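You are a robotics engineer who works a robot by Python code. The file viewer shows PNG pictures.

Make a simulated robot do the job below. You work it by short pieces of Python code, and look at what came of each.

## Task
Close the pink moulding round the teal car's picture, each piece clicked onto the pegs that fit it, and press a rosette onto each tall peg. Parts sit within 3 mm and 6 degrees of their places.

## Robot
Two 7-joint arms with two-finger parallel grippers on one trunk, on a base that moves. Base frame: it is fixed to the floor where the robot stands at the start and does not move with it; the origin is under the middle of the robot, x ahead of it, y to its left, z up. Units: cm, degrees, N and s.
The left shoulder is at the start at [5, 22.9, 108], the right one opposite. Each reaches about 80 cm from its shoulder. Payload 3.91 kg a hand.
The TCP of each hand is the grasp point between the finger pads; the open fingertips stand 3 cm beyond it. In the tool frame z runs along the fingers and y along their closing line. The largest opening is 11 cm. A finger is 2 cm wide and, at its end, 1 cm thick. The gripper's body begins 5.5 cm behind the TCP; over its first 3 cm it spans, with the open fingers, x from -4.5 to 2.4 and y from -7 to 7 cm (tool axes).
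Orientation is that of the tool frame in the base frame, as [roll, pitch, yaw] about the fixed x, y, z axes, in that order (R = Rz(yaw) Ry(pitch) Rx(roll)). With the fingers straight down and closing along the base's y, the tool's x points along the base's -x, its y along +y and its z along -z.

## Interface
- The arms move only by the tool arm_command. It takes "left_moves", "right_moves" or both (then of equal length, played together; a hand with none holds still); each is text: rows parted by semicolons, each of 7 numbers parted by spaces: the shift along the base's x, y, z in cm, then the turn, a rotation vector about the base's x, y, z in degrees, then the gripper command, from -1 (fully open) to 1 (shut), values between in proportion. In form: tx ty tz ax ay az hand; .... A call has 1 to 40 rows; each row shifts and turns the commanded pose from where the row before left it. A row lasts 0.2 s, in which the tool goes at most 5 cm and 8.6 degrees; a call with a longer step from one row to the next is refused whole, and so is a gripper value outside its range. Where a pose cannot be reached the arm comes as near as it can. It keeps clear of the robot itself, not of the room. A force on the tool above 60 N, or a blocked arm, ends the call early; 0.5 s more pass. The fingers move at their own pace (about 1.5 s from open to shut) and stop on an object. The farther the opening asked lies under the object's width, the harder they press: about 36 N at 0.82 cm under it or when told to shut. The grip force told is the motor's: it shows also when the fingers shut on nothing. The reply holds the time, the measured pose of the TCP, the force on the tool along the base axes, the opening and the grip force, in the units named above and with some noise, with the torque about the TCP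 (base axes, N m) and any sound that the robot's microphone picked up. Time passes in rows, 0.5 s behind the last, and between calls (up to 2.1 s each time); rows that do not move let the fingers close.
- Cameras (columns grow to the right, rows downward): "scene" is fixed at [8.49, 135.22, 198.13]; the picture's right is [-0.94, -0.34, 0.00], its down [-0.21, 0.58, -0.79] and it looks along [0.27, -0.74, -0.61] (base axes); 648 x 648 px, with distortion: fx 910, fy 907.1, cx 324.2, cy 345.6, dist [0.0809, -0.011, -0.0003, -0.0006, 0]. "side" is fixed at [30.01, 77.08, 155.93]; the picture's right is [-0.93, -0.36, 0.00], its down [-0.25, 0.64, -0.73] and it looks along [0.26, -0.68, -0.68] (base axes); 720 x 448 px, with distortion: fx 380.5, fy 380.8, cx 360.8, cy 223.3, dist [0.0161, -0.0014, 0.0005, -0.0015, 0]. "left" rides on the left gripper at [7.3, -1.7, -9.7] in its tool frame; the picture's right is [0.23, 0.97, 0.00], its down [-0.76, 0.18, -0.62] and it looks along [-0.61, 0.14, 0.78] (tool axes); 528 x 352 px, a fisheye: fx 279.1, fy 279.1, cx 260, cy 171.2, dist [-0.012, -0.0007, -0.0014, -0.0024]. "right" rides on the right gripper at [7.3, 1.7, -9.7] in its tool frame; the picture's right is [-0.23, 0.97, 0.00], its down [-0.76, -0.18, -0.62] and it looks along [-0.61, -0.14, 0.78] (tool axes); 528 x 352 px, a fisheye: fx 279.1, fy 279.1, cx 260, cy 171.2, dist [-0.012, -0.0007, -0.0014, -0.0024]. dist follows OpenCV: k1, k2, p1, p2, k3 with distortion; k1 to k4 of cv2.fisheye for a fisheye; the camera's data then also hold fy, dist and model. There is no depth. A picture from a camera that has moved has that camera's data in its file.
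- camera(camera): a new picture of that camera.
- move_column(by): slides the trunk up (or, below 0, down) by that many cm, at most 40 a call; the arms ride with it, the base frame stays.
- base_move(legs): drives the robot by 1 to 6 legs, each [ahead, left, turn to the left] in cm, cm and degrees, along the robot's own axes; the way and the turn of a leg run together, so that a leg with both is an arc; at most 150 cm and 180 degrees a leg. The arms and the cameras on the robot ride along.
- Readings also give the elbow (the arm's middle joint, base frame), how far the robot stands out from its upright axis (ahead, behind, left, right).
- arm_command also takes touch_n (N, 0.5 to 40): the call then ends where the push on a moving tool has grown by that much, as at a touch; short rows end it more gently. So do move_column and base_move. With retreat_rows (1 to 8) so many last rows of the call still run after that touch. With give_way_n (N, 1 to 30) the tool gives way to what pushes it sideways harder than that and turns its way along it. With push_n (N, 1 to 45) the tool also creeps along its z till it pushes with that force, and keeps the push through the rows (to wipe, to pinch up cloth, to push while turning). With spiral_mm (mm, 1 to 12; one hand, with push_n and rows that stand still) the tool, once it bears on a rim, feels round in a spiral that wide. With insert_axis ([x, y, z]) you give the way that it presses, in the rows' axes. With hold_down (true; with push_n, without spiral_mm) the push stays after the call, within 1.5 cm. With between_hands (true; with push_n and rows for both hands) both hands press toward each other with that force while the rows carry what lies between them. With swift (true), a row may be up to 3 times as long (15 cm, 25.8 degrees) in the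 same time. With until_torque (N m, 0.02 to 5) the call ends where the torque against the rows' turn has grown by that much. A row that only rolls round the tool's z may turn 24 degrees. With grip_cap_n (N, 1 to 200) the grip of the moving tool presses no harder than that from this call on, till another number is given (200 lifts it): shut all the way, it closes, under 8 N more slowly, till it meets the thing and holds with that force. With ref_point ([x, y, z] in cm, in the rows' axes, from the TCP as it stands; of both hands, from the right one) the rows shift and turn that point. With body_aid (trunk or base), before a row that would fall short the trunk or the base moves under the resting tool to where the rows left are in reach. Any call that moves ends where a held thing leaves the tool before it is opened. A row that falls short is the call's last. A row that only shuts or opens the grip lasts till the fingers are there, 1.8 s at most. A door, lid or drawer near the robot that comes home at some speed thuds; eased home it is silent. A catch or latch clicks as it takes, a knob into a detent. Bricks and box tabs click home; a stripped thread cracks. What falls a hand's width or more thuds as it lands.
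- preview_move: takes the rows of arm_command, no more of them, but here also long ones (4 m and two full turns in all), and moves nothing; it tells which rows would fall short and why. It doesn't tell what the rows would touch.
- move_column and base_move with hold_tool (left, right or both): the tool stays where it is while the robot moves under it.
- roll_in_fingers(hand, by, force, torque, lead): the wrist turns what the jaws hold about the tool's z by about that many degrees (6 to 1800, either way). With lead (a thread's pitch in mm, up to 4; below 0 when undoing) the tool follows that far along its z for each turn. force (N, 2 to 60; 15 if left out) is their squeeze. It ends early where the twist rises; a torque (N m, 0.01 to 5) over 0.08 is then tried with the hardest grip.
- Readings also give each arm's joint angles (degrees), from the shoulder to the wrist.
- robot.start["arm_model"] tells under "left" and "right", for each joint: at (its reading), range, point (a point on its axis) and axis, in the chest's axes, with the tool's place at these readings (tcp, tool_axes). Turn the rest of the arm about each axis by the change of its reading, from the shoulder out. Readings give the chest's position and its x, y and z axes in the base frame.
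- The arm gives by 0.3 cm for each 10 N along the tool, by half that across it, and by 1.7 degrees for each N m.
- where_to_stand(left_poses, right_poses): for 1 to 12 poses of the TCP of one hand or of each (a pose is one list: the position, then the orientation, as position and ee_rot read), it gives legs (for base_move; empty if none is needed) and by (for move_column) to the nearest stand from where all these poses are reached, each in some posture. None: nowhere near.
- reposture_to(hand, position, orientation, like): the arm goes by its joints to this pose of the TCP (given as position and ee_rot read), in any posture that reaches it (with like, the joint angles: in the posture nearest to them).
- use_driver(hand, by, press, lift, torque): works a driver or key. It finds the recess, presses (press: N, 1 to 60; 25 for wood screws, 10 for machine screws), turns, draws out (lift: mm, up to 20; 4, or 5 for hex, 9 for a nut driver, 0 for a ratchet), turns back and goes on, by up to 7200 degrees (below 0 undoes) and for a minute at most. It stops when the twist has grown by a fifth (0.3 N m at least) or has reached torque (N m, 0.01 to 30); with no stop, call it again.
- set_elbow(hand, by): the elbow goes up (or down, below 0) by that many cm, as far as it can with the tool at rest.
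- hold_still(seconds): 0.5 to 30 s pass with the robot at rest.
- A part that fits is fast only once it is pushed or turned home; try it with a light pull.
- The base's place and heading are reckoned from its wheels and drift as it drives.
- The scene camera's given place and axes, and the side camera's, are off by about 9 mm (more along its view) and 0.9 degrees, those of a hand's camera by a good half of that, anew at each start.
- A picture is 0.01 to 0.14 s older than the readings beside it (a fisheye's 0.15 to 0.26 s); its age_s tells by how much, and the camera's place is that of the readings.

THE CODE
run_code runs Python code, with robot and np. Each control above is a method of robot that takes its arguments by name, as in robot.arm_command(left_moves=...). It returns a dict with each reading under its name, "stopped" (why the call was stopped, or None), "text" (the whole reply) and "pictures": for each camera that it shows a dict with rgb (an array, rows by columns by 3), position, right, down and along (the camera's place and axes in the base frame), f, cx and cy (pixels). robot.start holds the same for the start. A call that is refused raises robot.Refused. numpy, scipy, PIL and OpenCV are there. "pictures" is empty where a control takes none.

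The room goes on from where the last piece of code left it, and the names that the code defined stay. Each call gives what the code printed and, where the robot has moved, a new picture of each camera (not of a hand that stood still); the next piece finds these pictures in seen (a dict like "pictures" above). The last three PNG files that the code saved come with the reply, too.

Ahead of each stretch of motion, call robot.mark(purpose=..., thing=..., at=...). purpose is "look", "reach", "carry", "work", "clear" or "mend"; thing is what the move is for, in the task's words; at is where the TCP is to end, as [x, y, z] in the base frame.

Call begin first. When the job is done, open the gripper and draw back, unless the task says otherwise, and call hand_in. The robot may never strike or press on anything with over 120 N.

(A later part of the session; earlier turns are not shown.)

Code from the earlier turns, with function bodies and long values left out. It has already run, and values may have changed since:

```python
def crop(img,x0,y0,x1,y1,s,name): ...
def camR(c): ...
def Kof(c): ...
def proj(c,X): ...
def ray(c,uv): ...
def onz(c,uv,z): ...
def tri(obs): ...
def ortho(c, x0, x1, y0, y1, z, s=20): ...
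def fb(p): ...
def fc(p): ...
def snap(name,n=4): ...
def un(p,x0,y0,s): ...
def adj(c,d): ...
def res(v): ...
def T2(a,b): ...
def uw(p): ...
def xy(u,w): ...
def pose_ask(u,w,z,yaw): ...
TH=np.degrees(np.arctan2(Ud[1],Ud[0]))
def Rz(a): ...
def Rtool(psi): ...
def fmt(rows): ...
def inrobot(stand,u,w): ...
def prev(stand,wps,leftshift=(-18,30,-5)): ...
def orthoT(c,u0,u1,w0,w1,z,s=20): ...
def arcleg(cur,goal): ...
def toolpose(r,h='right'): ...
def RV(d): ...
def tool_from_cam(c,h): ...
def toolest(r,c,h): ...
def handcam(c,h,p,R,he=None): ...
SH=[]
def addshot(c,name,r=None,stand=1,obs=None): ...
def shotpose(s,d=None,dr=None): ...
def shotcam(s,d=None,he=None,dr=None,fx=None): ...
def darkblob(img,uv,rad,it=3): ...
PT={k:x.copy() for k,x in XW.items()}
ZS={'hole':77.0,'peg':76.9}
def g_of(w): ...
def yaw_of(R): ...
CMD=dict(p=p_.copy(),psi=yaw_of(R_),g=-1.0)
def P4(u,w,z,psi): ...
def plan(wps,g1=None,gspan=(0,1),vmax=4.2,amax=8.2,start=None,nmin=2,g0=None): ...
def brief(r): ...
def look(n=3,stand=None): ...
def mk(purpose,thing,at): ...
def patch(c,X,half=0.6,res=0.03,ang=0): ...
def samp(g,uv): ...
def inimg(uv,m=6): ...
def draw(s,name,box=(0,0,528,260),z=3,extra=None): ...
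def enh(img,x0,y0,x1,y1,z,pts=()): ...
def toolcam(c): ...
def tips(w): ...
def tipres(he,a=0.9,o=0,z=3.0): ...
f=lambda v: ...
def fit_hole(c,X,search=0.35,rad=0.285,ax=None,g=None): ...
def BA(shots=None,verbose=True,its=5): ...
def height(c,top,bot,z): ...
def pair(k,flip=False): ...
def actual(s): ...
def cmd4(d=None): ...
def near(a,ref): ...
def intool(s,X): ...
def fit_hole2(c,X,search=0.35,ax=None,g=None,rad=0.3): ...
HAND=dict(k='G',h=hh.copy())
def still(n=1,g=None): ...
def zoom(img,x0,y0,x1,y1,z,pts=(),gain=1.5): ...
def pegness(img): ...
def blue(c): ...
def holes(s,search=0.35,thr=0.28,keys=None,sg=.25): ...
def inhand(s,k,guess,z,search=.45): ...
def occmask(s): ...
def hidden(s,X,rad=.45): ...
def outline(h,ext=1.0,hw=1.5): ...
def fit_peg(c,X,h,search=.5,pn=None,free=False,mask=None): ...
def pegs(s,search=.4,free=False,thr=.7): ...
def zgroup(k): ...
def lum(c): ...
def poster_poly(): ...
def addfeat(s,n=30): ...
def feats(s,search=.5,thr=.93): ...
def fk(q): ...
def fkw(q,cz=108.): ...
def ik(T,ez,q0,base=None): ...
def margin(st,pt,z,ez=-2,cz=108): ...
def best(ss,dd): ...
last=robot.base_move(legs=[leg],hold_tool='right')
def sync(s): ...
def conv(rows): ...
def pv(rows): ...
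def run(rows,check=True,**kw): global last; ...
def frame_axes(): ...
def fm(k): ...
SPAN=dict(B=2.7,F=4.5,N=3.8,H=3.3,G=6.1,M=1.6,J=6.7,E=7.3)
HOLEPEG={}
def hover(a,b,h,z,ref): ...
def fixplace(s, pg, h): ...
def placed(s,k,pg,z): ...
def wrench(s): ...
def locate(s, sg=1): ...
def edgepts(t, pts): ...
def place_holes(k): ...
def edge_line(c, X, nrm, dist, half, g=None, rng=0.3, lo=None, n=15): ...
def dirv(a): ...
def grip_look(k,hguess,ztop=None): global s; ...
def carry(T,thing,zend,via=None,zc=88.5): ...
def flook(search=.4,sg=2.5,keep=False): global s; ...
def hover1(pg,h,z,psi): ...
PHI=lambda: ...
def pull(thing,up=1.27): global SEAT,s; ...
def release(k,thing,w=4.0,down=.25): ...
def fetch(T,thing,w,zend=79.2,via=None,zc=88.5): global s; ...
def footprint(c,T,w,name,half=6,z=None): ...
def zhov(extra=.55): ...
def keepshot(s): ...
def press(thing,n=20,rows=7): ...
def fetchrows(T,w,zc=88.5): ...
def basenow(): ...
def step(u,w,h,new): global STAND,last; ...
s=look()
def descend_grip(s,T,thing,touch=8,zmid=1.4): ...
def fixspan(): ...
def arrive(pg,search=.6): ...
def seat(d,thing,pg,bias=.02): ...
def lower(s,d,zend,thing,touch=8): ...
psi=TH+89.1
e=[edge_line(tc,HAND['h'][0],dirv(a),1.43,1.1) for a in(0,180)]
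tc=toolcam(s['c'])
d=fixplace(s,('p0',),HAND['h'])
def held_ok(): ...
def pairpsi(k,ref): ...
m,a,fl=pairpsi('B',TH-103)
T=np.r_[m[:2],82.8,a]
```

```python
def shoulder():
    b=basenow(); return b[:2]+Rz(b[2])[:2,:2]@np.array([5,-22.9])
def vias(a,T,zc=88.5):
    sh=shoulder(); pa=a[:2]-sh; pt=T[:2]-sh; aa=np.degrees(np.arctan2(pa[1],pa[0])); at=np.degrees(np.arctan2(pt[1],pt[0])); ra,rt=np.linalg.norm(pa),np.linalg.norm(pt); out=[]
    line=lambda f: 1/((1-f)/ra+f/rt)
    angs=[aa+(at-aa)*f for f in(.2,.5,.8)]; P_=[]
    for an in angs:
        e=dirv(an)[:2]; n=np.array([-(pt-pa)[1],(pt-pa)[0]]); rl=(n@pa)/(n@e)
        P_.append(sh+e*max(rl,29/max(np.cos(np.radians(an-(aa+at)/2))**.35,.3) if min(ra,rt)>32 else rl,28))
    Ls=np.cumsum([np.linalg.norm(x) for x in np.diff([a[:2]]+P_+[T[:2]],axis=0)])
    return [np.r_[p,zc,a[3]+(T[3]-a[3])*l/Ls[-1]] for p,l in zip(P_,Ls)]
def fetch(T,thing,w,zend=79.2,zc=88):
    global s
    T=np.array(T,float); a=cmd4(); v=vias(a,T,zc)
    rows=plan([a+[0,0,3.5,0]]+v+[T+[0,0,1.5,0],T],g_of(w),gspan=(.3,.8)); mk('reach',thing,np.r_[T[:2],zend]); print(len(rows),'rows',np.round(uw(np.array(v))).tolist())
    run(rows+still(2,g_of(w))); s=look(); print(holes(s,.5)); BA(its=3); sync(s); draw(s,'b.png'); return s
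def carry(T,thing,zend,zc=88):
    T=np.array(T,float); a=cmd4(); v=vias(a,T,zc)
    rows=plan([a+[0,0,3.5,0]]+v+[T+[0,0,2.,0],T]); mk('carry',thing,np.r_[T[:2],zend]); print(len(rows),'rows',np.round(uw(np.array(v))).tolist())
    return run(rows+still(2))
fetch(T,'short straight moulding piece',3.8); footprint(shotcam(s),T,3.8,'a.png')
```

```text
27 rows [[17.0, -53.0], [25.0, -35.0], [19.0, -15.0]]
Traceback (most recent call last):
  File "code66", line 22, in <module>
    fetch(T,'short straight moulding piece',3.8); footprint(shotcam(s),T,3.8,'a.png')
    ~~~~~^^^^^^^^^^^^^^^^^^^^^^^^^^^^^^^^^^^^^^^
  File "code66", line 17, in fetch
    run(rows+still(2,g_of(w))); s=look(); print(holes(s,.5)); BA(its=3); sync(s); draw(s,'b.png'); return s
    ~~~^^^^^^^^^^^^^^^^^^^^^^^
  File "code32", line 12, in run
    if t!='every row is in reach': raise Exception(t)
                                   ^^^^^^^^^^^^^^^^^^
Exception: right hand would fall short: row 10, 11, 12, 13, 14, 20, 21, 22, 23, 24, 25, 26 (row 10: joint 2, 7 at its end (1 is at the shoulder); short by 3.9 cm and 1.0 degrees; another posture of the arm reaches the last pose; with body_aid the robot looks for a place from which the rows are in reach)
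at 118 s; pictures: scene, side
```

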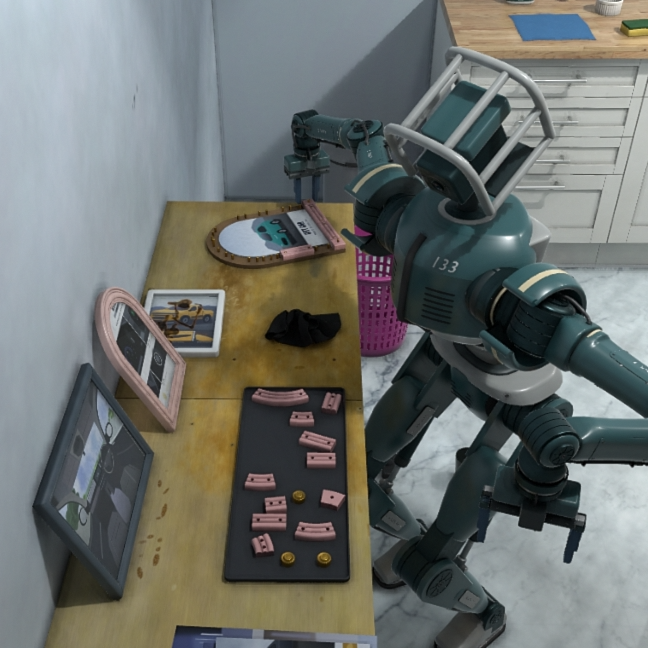

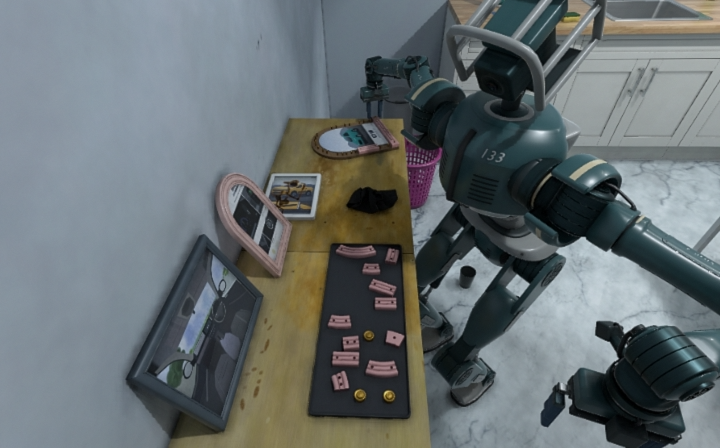

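```python
def vias(a,T,zc=88.5):
    au,tu=uw(a),uw(T); f,t=(au,tu) if au[1]<tu[1] else (tu,au)   # frame end, tray end
    ws=uw(shoulder())[1]; w1=max(ws-25,f[1]+9); w3=min(ws+17,t[1]-6)
    lin=lambda w: f[0]+(t[0]-f[0])*(w-f[1])/(t[1]-f[1])
    P_=[xy(max(22,lin(w1)),w1),xy(max(26,lin(ws-3)),ws-3)]
    if t[1]>ws+20: P_.append(xy(max(20,lin(w3)),w3))
    if au[1]>tu[1]: P_=P_[::-1]
    Ls=np.cumsum([np.linalg.norm(x) for x in np.diff([a[:2]]+P_+[T[:2]],axis=0)])
    return [np.r_[p,zc,a[3]+(T[3]-a[3])*l/Ls[-1]] for p,l in zip(P_,Ls)]
fetch(T,'short straight moulding piece',3.8); footprint(shotcam(s),T,3.8,'a.png')
```

```text
26 rows [[22.0, -58.0], [26.0, -36.0], [20.0, -16.0]]
time_s 124.4 | position [49.56, 6.79, 82.79] | ee_rot [179.9, -0.2, 96.3] | ft_force [0.4, 0.4, 1.0] | wrist_torque [0.05, 0.01, 0.03] | grip_width 3.7 | finger_force 0.0 | joint angles [67.3, 32.6, -85.6, 138.6, -109.0, 98.8, 59.3] | elbow [75.94, -7.22, 97.83]
   > right_mean force: [-0.07, 0.03, -0.09]
   > right joints allow a turn about the tool's z of: [120.0, -240.0]
   > stops so far: 1
{'A0': (0.45, [-0.03, -0.07]), 'A1': (0.49, [-0.02, -0.11]), 'B0': (0.45, [-0.08, -0.12]), 'B1': (0.53, [-0.07, -0.09])}
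FR [ 72.941 -57.407   0.262]
cost 338.9 nobs 1164 right HE [ 0.2  -0.44  0.83  0.34  0.22  0.49] +- [0.04 0.03 0.08 0.04 0.05 0.08]
DR {0: [0.25, 0.2, -0.72], 1: [0.0, 0.0, 0.0], 2: [-0.03, 0.07, -0.29], 101: [-0.01, -0.05, -0.26], 3: [-0.06, -0.03, -0.12], 102: [-0.13, -0.11, -0.09], 103: [-0.02, -0.15, -0.05]} Z {'hole': (76.87, 0.08), 'peg': (76.98, 0.08), 'post': (76.73, 0.08), 'tall': (77.36, 0.09), 'block': (76.94, 0.08), 'fhole': (77.71, 0.1), 'fblock': (77.68, 5.0)}
29 right 8 rms 0.14 d [-0.   -0.   -0.04 -0.01  0.01  0.  ] []
30 right 4 rms 0.19 d [ 0.03  0.03 -0.06  0.02 -0.02 -0.01] []
at 124 s; pictures: scene, right, side, b.png, a.png
```

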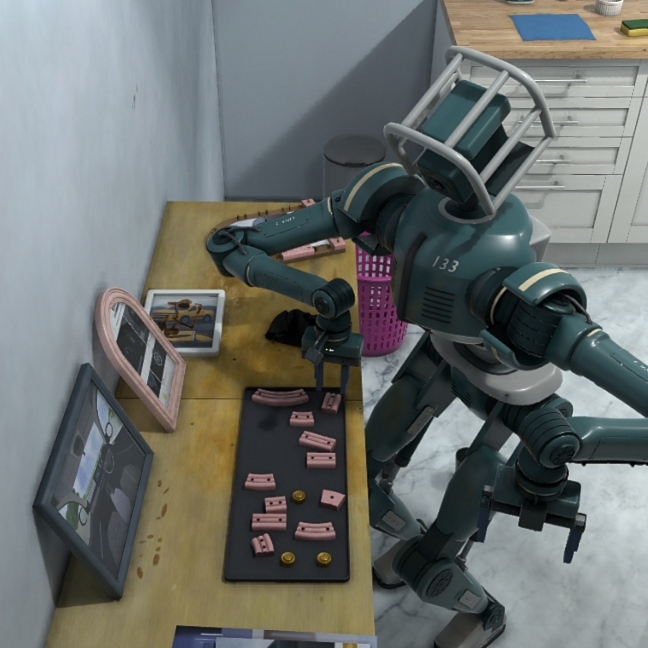

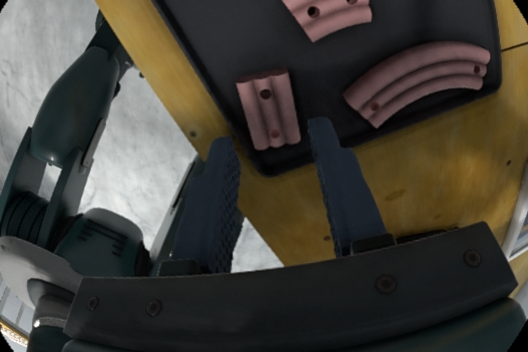

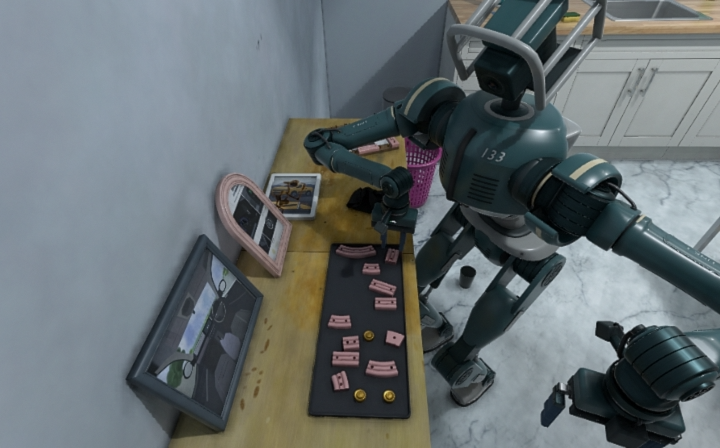

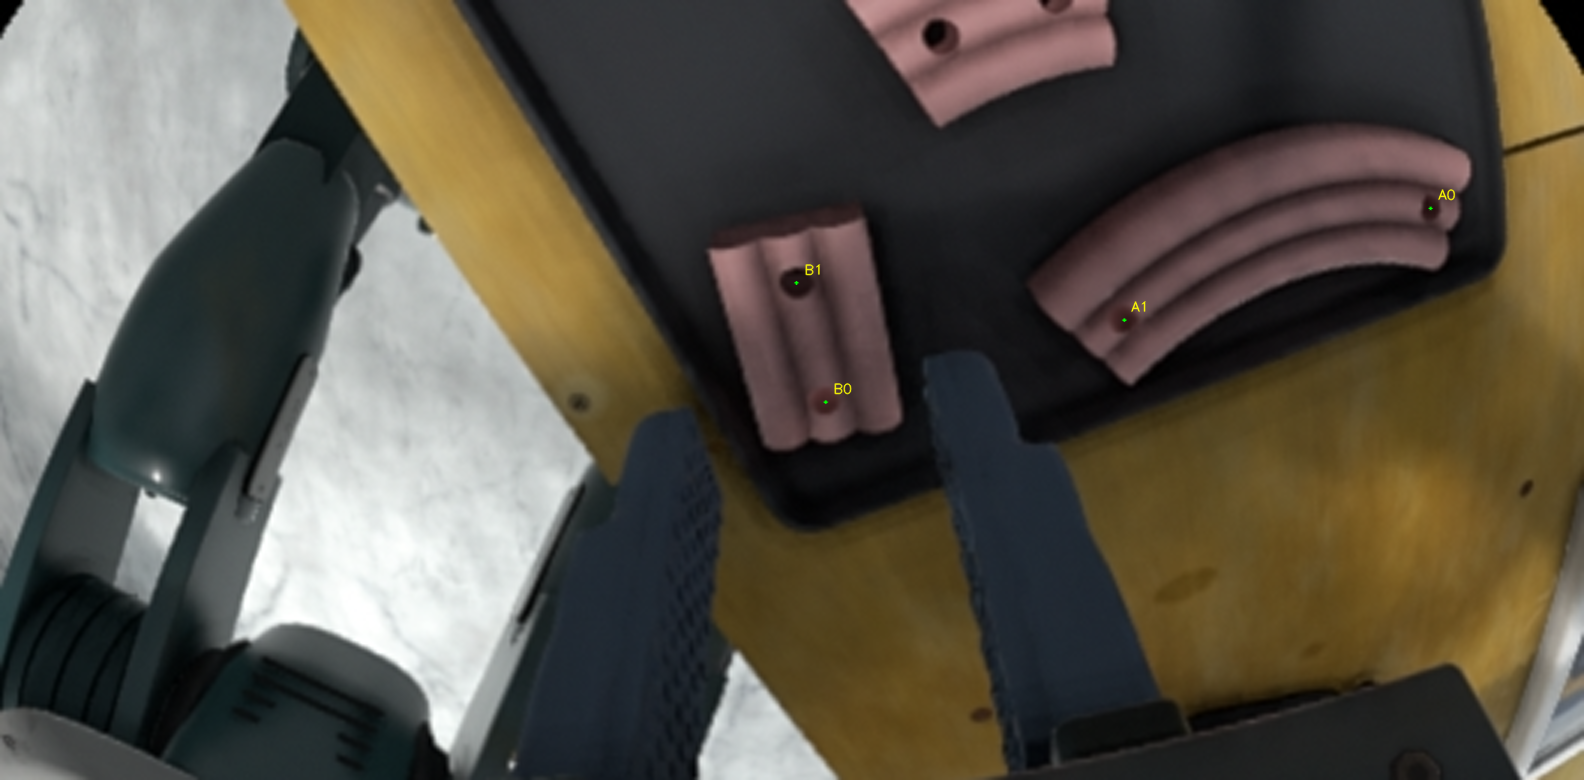

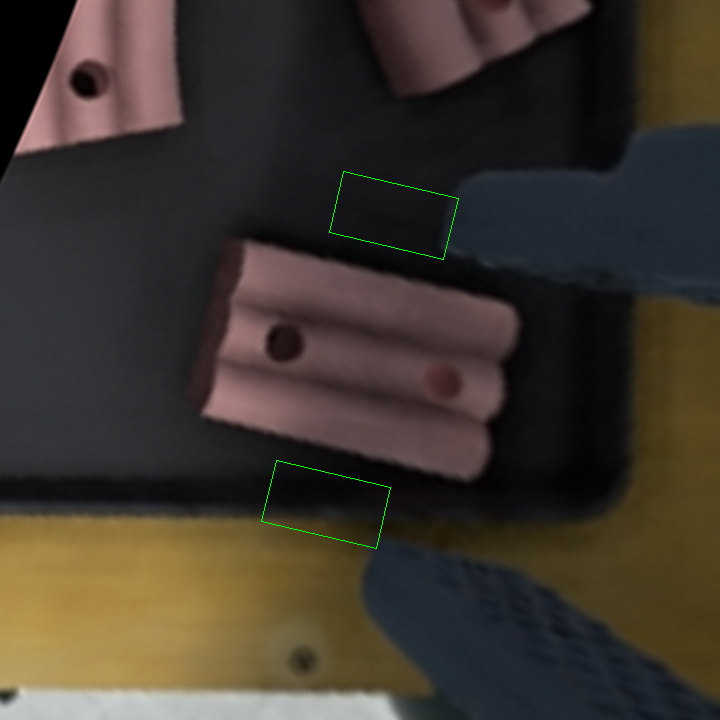

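```python
import scipy.optimize as sopt
def least_squares(f,x0,**kw):
    x0=np.array(x0,float); so=sopt.least_squares(lambda y:f(x0+y),np.zeros(len(x0)),x_scale=.1,**kw); so.x=so.x+x0; return so
def press(thing,n=15,rows=5):
    sync(s); mk('work',thing+', pressed home',cmd4())
    r=run(still(rows),check=False,push_n=n); flook(sg=3); wrench(s)
    print('top of the piece at %.2f'%(actual(s)[2]-HAND['h'][0,2])); draw(s,'b.png',(130,0,400,240),4)
    return 'snap' in r['text']
def pull(thing):
    global s,SEAT
    SEAT=actual(s).copy(); z0=s['p'][2]; up=.047*max(last['right_ft_force'][2],0)+.27
    mk('work',thing+', light pull',SEAT+[0,0,.25,0])
    run([[0,0,up*f,0,0,0,1] for f in(.45,.35,.2)]+still(3),check=False)
    flook(sg=4); print('hand rose %.2f by the readings, %.2f against the board'%(s['p'][2]-z0,actual(s)[2]-SEAT[2]))
    CMD['p']=SEAT[:3]+[0,0,.27]; CMD['psi']=SEAT[3]; return held_ok()
def seat(d,thing,pg,bias=.02):
    zend=77.72+HAND['h'][0,2]+.02
    r=lower(s,d+np.r_[bias*dirv(CMD['psi']),0],zend,thing+', onto its pegs'); flook(sg=3); z=actual(s)[2]
    print('lowered to %.2f (wanted %.2f)'%(z,zend),'fix',np.round(fixplace(s,pg,HAND['h']),3))
    if z>zend+.3: print('NOT DOWN'); wrench(s); draw(s,'a.png',(130,0,400,240),4); return False
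    if 'snap' in r['text']: draw(s,'b.png',(130,0,400,240),4)
    elif not press(thing): print('NO SNAP'); return False
    return pull(thing)
def grab(k,thing,ref,off=0,lat=0):
    m,a,fl=pairpsi(k,ref); T=np.r_[(m+off*dirv(a)+lat*dirv(a+90))[:2],ZS['hole']+2.3,a]
    descend_grip(s,T,thing); L=SPAN[k]/2; grip_look(k,[(-L+off,-lat),(L+off,-lat)])
    assert 2.7<last['right_grip_width']<3.4 and abs(np.linalg.norm(HAND['h'][0]-HAND['h'][1])-SPAN[k])<.15
    sync(s); fixspan()
def bring(thing,pg,ref):
    T=hover(pg[0],pg[1],HAND['h'],zhov(.6),ref); print(np.round(T,2)); carry(T,thing,79.9); return arrive(pg)
grab('B','short straight moulding piece',TH-103)
d=bring('short straight moulding piece',('p1','p2'),-140)
```

```text
time_s 126.8 | position [49.56, 6.88, 79.18] | ee_rot [179.8, -0.3, 95.8] | ft_force [-0.1, 0.1, 0.1] | wrist_torque [0.0, 0.0, 0.0] | grip_width 2.86 | finger_force 36.3 | joint angles [63.5, 33.1, -90.1, 136.1, -116.3, 95.7, 57.6] | elbow [75.36, -8.32, 96.11]
   > right_mean force: [-0.07, -0.17, 0.07]
   > right joints allow a turn about the tool's z of: [120.0, -240.0]
   > stops so far: 1
B [-1.349  0.005  2.4  ] 0.4 0.31 [278.17 170.24]
B [1.367 0.01  2.4  ] 0.54 0.33 [266.52 125.11]
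3 landmarks; d [ 0.05 -0.06  0.01 -0.01  0.03  0.01] span 2.716 2.7 actual-cmd [ 0.   -0.03  0.12 -0.27]
[  82.58  -63.05   81.8  -140.25]
26 rows [[20.0, -16.0], [26.0, -36.0], [22.0, -58.0]]
time_s 132.6 | position [82.71, -62.76, 81.66] | ee_rot [179.8, -0.3, 40.2] | ft_force [0.2, 1.3, 0.0] | wrist_torque [-0.01, -0.04, 0.03] | grip_width 2.86 | finger_force 36.3 | joint angles [87.2, 127.9, -109.3, 50.5, -74.3, 74.4, -68.1] | elbow [57.91, -47.28, 107.99]
   > right_mean force: [0.34, 0.0, -0.22]
   > right joints allow a turn about the tool's z of: [250.0, -100.0]
   > stops so far: 1
located with 20 points, rms 1.41 d [-0.11  0.11  0.03  0.15  0.08 -0.06]
located with 20 points, rms 0.57 d [-0.09  0.11  0.07  0.05  0.05 -0.  ]
['f0', 'f1', 'f2', 'f5', 'f6', 'f8', 'f10', 'f11', 'f13', 'f16', 'f19', 'f20', 'f21', 'f23'] ['p3', 'p22', 'p23'] {'hJ0': (0.42, [-0.14, 0.05]), 'hJ1': (0.34, [0.01, 0.02]), 'hE0': (0.33, [0.06, 0.04])}
FR [ 72.932 -57.411   0.231]
cost 367.0 nobs 1210 right HE [ 0.19 -0.43  0.82  0.35  0.21  0.5 ] +- [0.03 0.03 0.08 0.03 0.04 0.08]
DR {0: [0.24, 0.21, -0.73], 1: [0.0, 0.0, 0.0], 2: [-0.03, 0.07, -0.28], 101: [-0.04, -0.09, -0.23], 3: [-0.05, -0.03, -0.12], 102: [-0.12, -0.07, -0.12], 103: [-0.02, -0.14, -0.07], 104: [-0.17, 0.04, -0.09]} Z {'hole': (76.87, 0.08), 'peg': (76.97, 0.08), 'post': (76.72, 0.08), 'tall': (77.35, 0.09), 'block': (76.94, 0.08), 'fhole': (77.71, 0.09), 'fblock': (77.68, 5.0)}
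31 right 3 rms 0.05 d [ 0.05 -0.06  0.01 -0.01  0.02  0.  ] []
32 right 20 rms 0.36 d [-0.    0.    0.06  0.03  0.04  0.  ] []
fix [-0.023 -0.178  0.    -0.338] actual-cmd [-0.    0.17  0.05  0.32]
B [-1.337  0.002  2.4  ] 0.58 0.33 [278.05 170.06]
B [1.367 0.002 2.4  ] 0.55 0.32 [266.34 125.13]
at 133 s; pictures: scene, right, side, b.png, a.png
```

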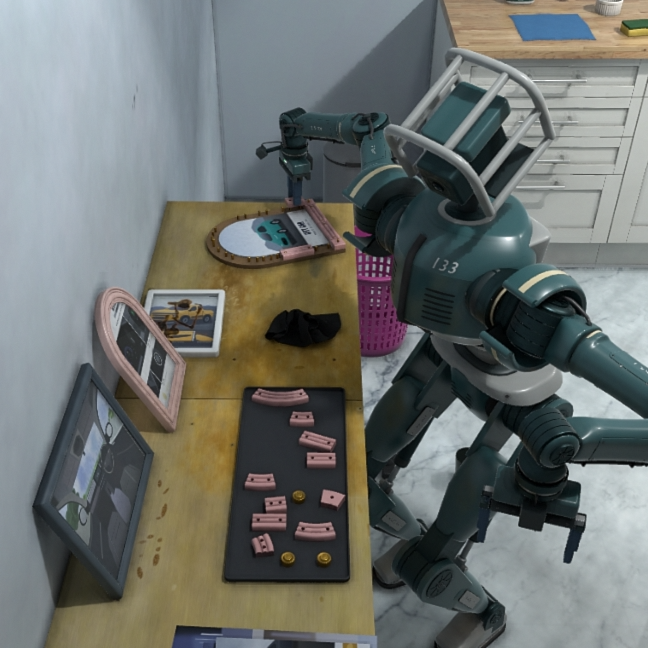

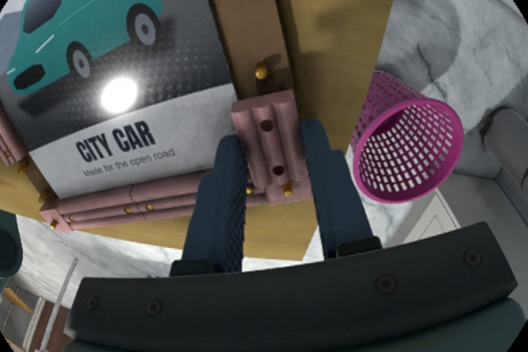

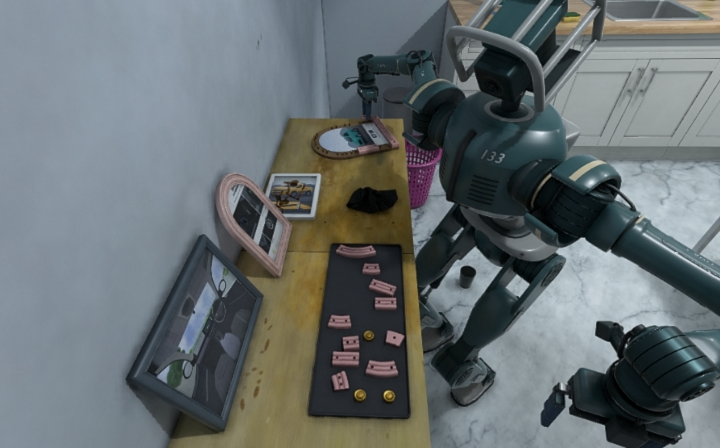

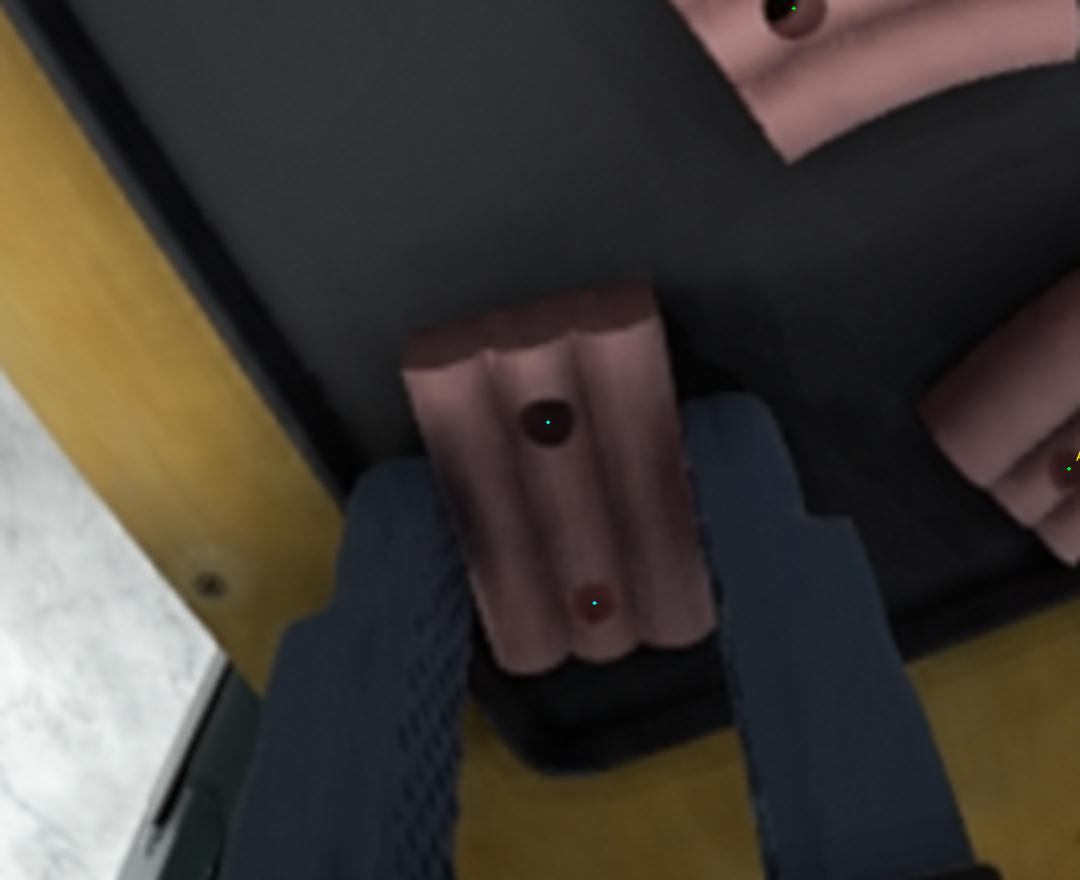

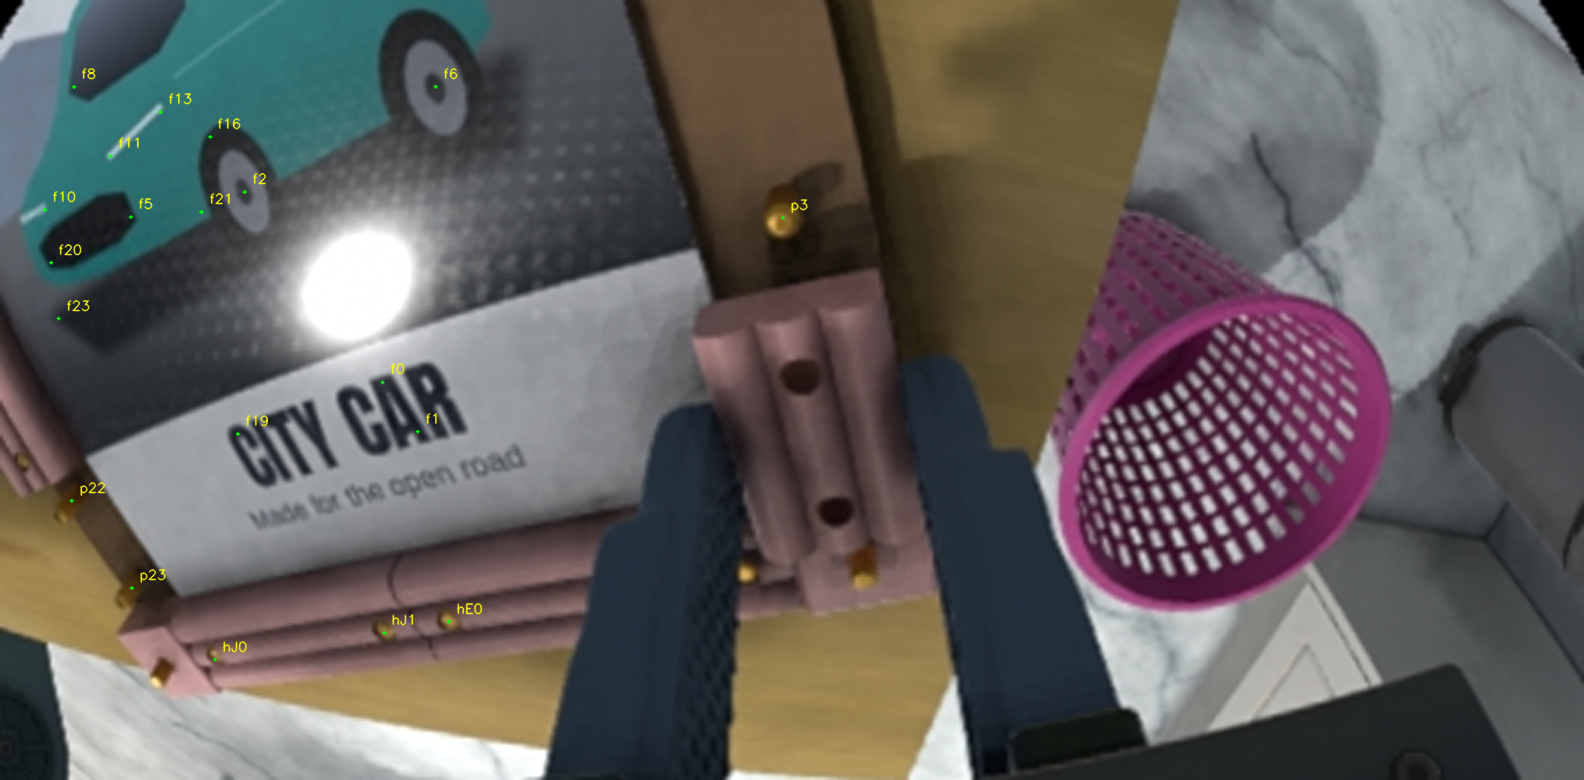

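```python
def steep(s,k,lim=38):
    v=PT[k]-shotcam(s)['position']; return np.degrees(np.arctan2(np.hypot(*v[:2]),-v[2]))<lim
def flook(search=.4,sg=2.5,keep=False):
    global s
    s=look()
    if HAND: s['held']=HAND['s']['held']
    for it in range(2):
        f=feats(s,search if it==0 else .125,.9); p=pegs(s,search if it==0 else .1); ks=[k for k in HOLEPEG if steep(s,k)]
        h=holes(s,search if it==0 else .1,keys=ks,sg=.35,thr=.4) if ks else {}
        if s['obs']: locate(s,sg)
    if not keep: SH.pop()
    print(len(f),'poster points',list(p),h); return s
for k in list(s['obs']):
    if k[0]=='h' and not steep(s,k): s['obs'].pop(k)
BA(its=3); d=fixplace(s,('p1','p2'),HAND['h']); print(d,intool(s,[fm('p3'),PT['p3'],onz(shotcam(s),s['obs']['p3'][0],ZS['peg'])[0]]))
ok=seat(d,'short straight moulding piece',('p1','p2'),bias=-.015); print(ok)
```

```text
FR [ 72.932 -57.412   0.23 ]
cost 363.6 nobs 1204 right HE [ 0.19 -0.43  0.82  0.35  0.21  0.5 ] +- [0.03 0.03 0.08 0.03 0.04 0.08]
DR {0: [0.24, 0.21, -0.73], 1: [0.0, 0.0, 0.0], 2: [-0.03, 0.07, -0.28], 101: [-0.04, -0.1, -0.23], 3: [-0.05, -0.03, -0.12], 102: [-0.11, -0.06, -0.12], 103: [-0.02, -0.13, -0.07], 104: [-0.17, 0.04, -0.09]} Z {'hole': (76.87, 0.08), 'peg': (76.97, 0.08), 'post': (76.73, 0.08), 'tall': (77.35, 0.09), 'block': (76.94, 0.08), 'fhole': (77.7, 0.1), 'fblock': (77.68, 5.0)}
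31 right 3 rms 0.05 d [ 0.05 -0.06  0.01 -0.01  0.02  0.  ] []
32 right 17 rms 0.36 d [-0.    0.    0.06  0.04  0.05  0.  ] []
[-0.02479359 -0.18000111  0.         -0.3465776 ] [[3.22334753 0.15294298 4.89067969]
 [3.20749784 0.15155473 4.87880848]
 [3.14033229 0.14151171 4.8902163 ]]
time_s 134.6 | position [82.65, -62.92, 80.12] | ee_rot [179.9, -0.3, 39.6] | ft_force [0.0, 0.1, 0.2] | wrist_torque [-0.02, -0.04, 0.02] | grip_width 2.86 | finger_force 36.0 | joint angles [89.9, 126.9, -112.5, 48.4, -74.2, 73.1, -68.7] | elbow [58.15, -47.16, 107.15]
   > right joints allow a turn about the tool's z of: [250.0, -100.0]
   > heard: snap
   > stops so far: 1
located with 12 points, rms 0.24 d [ 0.08  0.09  0.04  0.01 -0.03  0.05]
located with 12 points, rms 0.25 d [ 0.08  0.09  0.04  0.02 -0.03  0.04]
9 poster points ['p3', 'p22', 'p23'] {}
lowered to 80.22 (wanted 80.14) fix [-0.068  0.024  0.     0.22 ]
time_s 135.9 | position [82.76, -62.87, 80.05] | ee_rot [180.0, -0.3, 39.7] | ft_force [0.1, 2.2, -5.3] | wrist_torque [0.0, 0.02, 0.03] | grip_width 2.86 | finger_force 36.0 | joint angles [89.9, 126.9, -112.6, 48.3, -74.2, 73.1, -68.9] | elbow [58.15, -47.16, 107.15]
   > right_mean force: [-0.07, 2.77, -4.98]
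   > right joints allow a turn about the tool's z of: [250.0, -100.0]
   > stops so far: 1
located with 13 points, rms 0.19 d [-0.04  0.07 -0.01 -0.01  0.07 -0.08]
located with 13 points, rms 0.19 d [-0.04  0.07 -0.01 -0.01  0.07 -0.08]
10 poster points ['p3', 'p22', 'p23'] {}
hand rose -0.04 by the readings, -0.09 against the board
pull -4.98
True
at 136 s; pictures: scene, right, side, b.png
```

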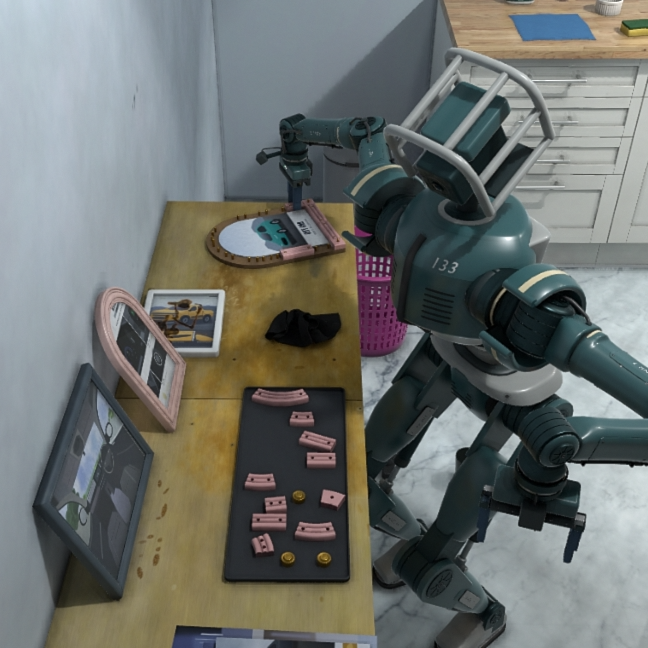

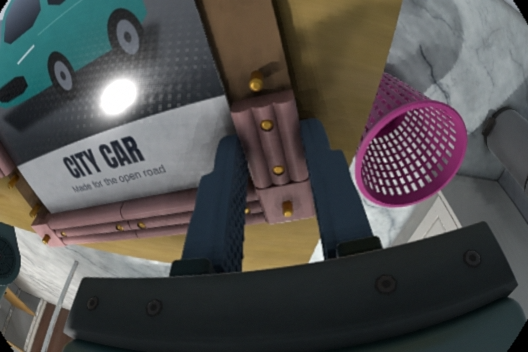

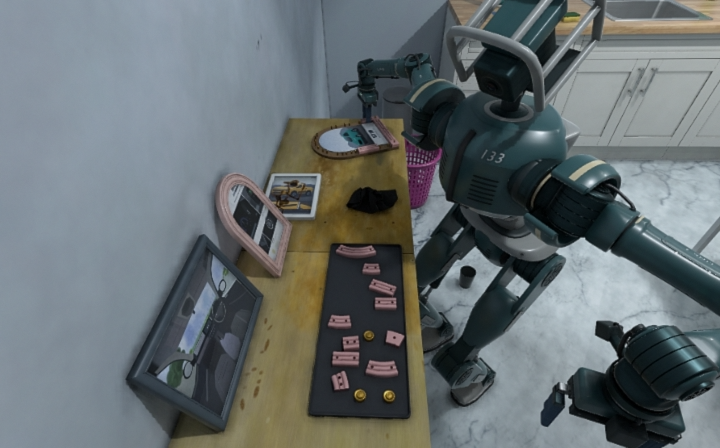

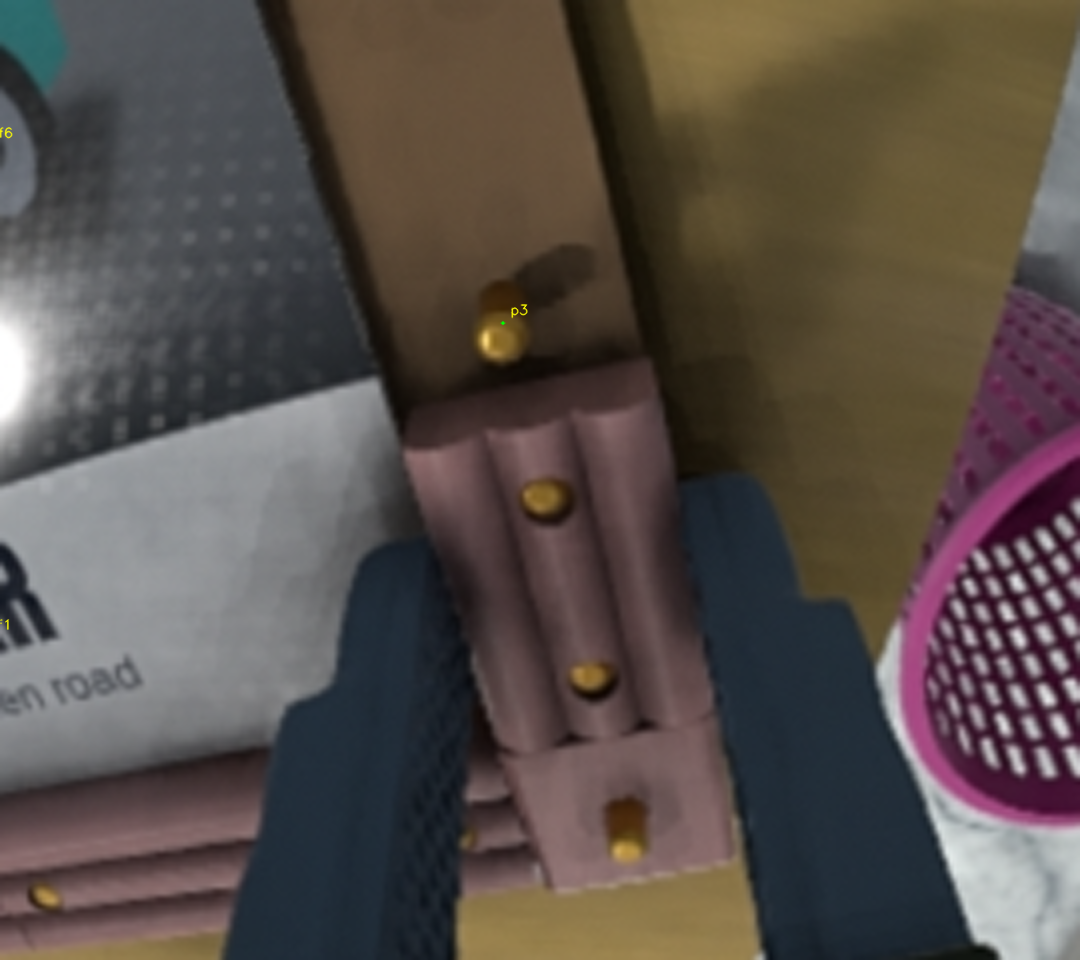

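```python
release('B','short straight moulding piece',3.7,.27)
m,a,fl=pairpsi('F',TH-22); T=np.r_[(m+.4*dirv(a))[:2],82.8,a]
fetch(T,'middling straight moulding piece',3.6); footprint(shotcam(s),T,3.6,'a.png')
```

```text
time_s 136.6 | position [82.73, -63.08, 80.06] | ee_rot [179.8, -0.4, 39.7] | ft_force [0.4, 0.0, 0.5] | wrist_torque [0.01, 0.03, -0.01] | grip_width 3.69 | finger_force 0.0 | joint angles [90.0, 127.0, -112.6, 48.3, -74.2, 73.0, -68.9] | elbow [58.26, -47.44, 107.27]
   > right joints allow a turn about the tool's z of: [250.0, -100.0]
   > stops so far: 1
27 rows [[22.0, -58.0], [26.0, -36.0], [20.0, -16.0]]
time_s 142.5 | position [49.03, 18.15, 82.64] | ee_rot [179.9, -0.6, 176.5] | ft_force [0.2, 0.6, -0.1] | wrist_torque [-0.01, 0.01, 0.01] | grip_width 3.69 | finger_force 0.2 | joint angles [73.2, 19.1, -85.7, 114.4, -104.8, 94.9, -30.7] | elbow [72.79, -0.28, 99.55]
   > right_mean force: [-0.56, -0.08, 0.31]
   > right joints allow a turn about the tool's z of: [210.0, -140.0]
   > stops so far: 1
{'F0': (0.57, [0.06, 0.04]), 'F1': (0.58, [0.05, 0.06]), 'H0': (0.54, [0.06, 0.09]), 'H1': (0.58, [0.05, 0.06]), 'I0': (0.57, [0.09, 0.09]), 'I1': (0.6, [0.07, 0.11]), 'M0': (0.6, [0.08, 0.12]), 'M1': (0.59, [0.07, 0.13])}
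FR [ 72.926 -57.409   0.224]
cost 367.5 nobs 1220 right HE [ 0.19 -0.44  0.83  0.35  0.21  0.51] +- [0.03 0.03 0.08 0.03 0.04 0.07]
DR {0: [0.24, 0.21, -0.73], 1: [0.0, 0.0, 0.0], 2: [-0.03, 0.07, -0.29], 101: [-0.04, -0.09, -0.23], 3: [-0.06, -0.05, -0.12], 102: [-0.11, -0.06, -0.13], 103: [-0.02, -0.12, -0.07], 104: [-0.17, 0.03, -0.09]} Z {'hole': (76.88, 0.08), 'peg': (76.97, 0.08), 'post': (76.73, 0.08), 'tall': (77.35, 0.09), 'block': (76.95, 0.08), 'fhole': (77.7, 0.1), 'fblock': (77.68, 5.0)}
32 right 17 rms 0.36 d [-0.    0.    0.06  0.04  0.05  0.  ] []
33 right 8 rms 0.13 d [-0.03 -0.04 -0.05 -0.02 -0.01  0.01] []
at 143 s; pictures: scene, right, side, b.png, a.png
```

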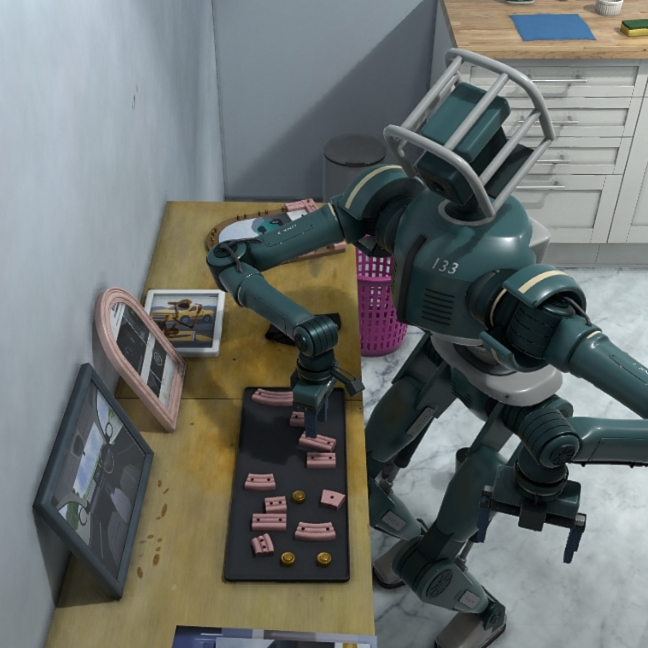

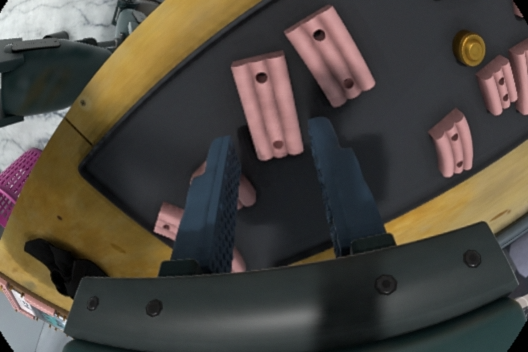

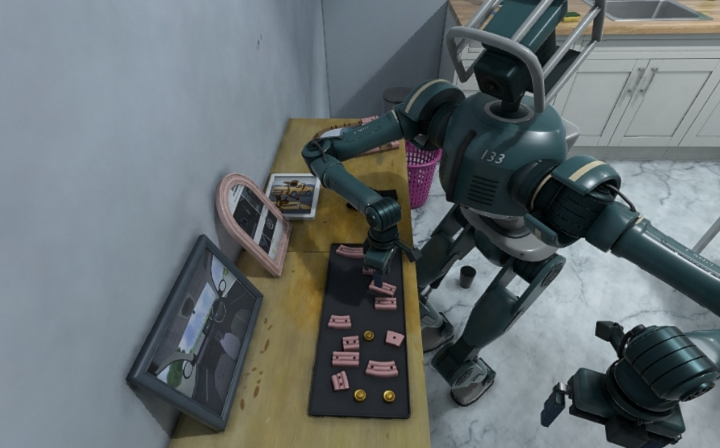

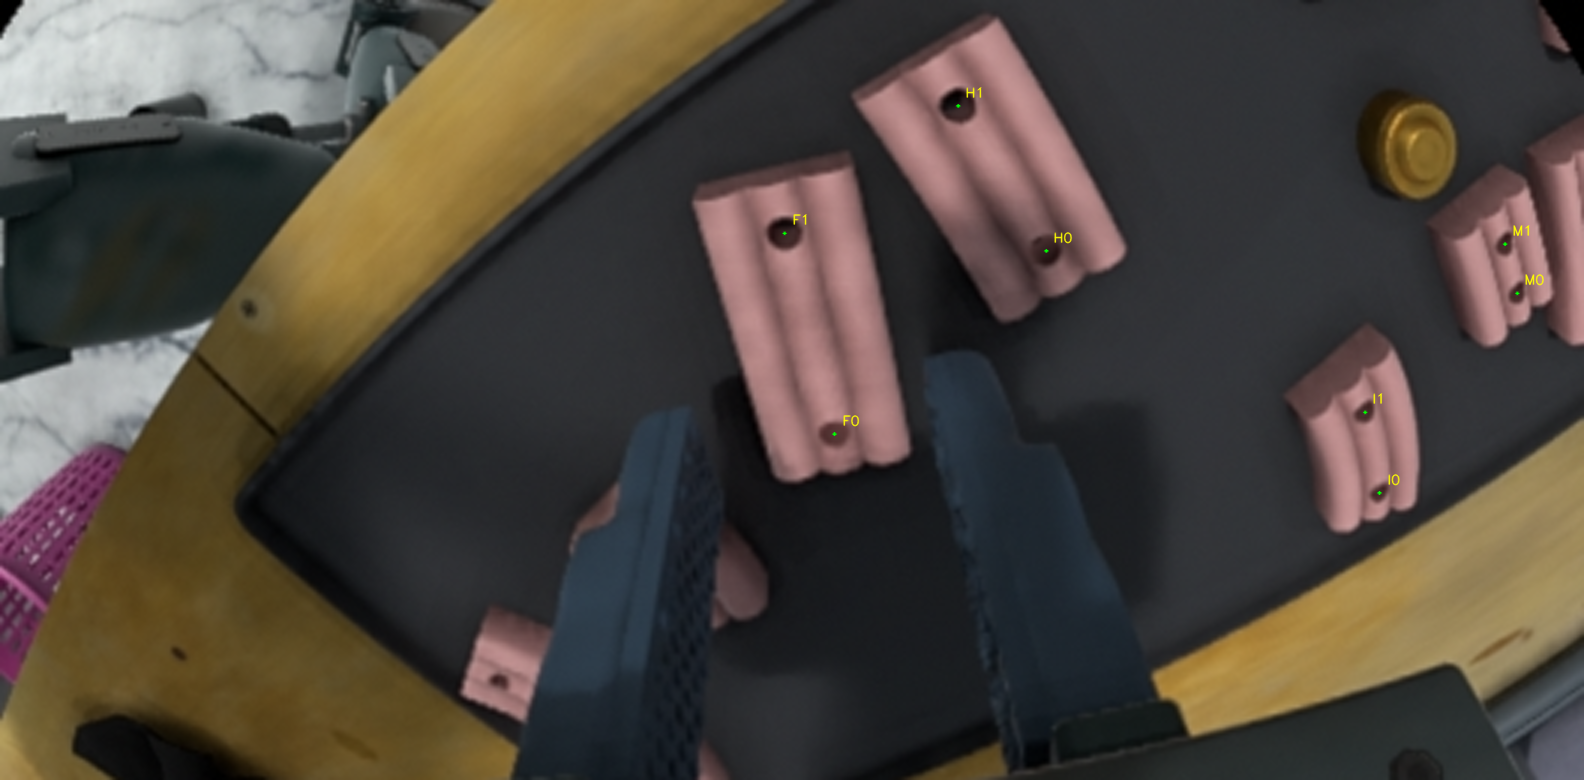

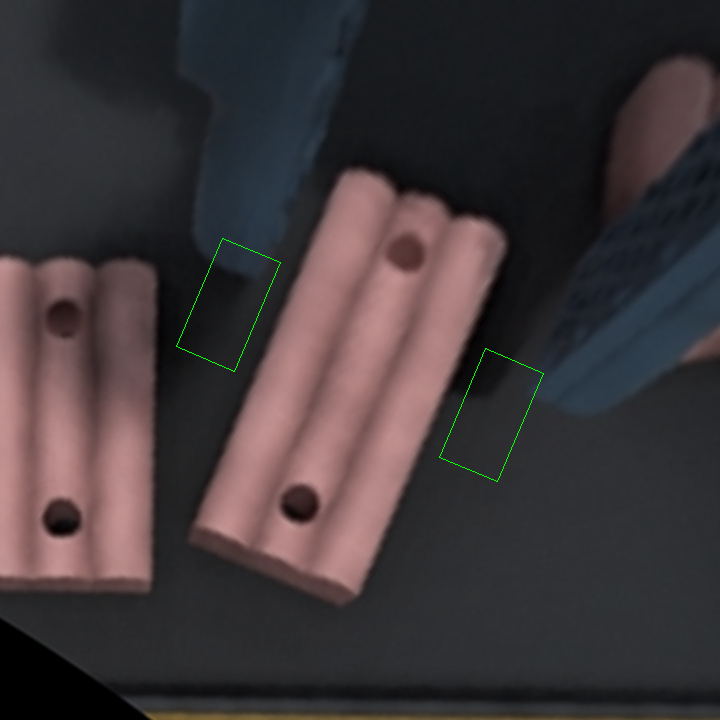

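```python
grab('F','middling straight moulding piece',TH-22,off=.45)
d=bring('middling straight moulding piece',('p3','p4'),-140)
```

```text
time_s 144.9 | position [49.09, 18.18, 79.1] | ee_rot [179.9, -0.6, 176.5] | ft_force [-0.1, 0.9, 0.8] | wrist_torque [0.0, 0.0, 0.04] | grip_width 2.87 | finger_force 36.3 | joint angles [70.1, 19.5, -89.0, 112.8, -109.3, 91.6, -31.9] | elbow [72.56, -0.76, 97.77]
   > right_mean force: [0.11, 0.37, 0.39]
   > right joints allow a turn about the tool's z of: [210.0, -140.0]
   > stops so far: 1
F [-1.835 -0.016  2.281] 0.44 0.31 [279.86 178.75]
F [ 2.702 -0.007  2.281] 0.56 0.34 [259.43 100.45]
5 landmarks; d [ 0.01 -0.11 -0.03 -0.01 -0.04  0.01] span 4.537 4.5 actual-cmd [ 0.02 -0.05 -0.03  0.  ]
[  86.56  -59.77   81.68 -140.27]
26 rows [[20.0, -16.0], [26.0, -36.0], [22.0, -58.0]]
time_s 150.7 | position [86.54, -59.56, 81.62] | ee_rot [179.9, 0.0, 39.8] | ft_force [0.3, 0.4, -0.3] | wrist_torque [0.02, 0.0, -0.01] | grip_width 2.87 | finger_force 35.9 | joint angles [85.7, 122.1, -110.4, 49.9, -72.2, 73.2, -63.2] | elbow [60.58, -46.46, 108.45]
   > right_mean force: [0.06, -0.09, -0.52]
   > right joints allow a turn about the tool's z of: [240.0, -110.0]
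   > stops so far: 1
located with 18 points, rms 0.47 d [ 0.02  0.09 -0.03  0.05 -0.07 -0.07]
located with 18 points, rms 0.47 d [ 0.02  0.09 -0.03  0.05 -0.07 -0.07]
15 poster points ['p5', 'p22', 'p23'] {}
FR [ 72.914 -57.409   0.204]
cost 398.0 nobs 1266 right HE [ 0.19 -0.44  0.83  0.36  0.21  0.52] +- [0.03 0.03 0.08 0.03 0.04 0.07]
DR {0: [0.24, 0.22, -0.73], 1: [0.0, 0.0, 0.0], 2: [-0.03, 0.07, -0.29], 101: [-0.03, -0.05, -0.25], 3: [-0.05, -0.07, -0.12], 102: [-0.11, -0.05, -0.13], 103: [-0.03, -0.12, -0.08], 104: [-0.16, 0.05, -0.11], 105: [0.04, 0.11, -0.17]} Z {'hole': (76.88, 0.08), 'peg': (76.98, 0.08), 'post': (76.72, 0.08), 'tall': (77.35, 0.09), 'block': (76.95, 0.08), 'fhole': (77.7, 0.1), 'fblock': (77.68, 5.0)}
34 right 5 rms 0.12 d [ 0.01 -0.11 -0.03 -0.01 -0.04  0.01] []
35 right 18 rms 0.32 d [ 0.    0.   -0.04  0.01 -0.01 -0.  ] [('f9', 1.0)]
fix [ 0.022 -0.032  0.     0.073] actual-cmd [-0.04  0.03 -0.01 -0.09]
F [-1.82  -0.005  2.281] 0.54 0.33 [280.02 178.51]
F [ 2.706 -0.014  2.281] 0.49 0.33 [259.25 100.4 ]
at 151 s; pictures: scene, right, side, b.png, a.png
```

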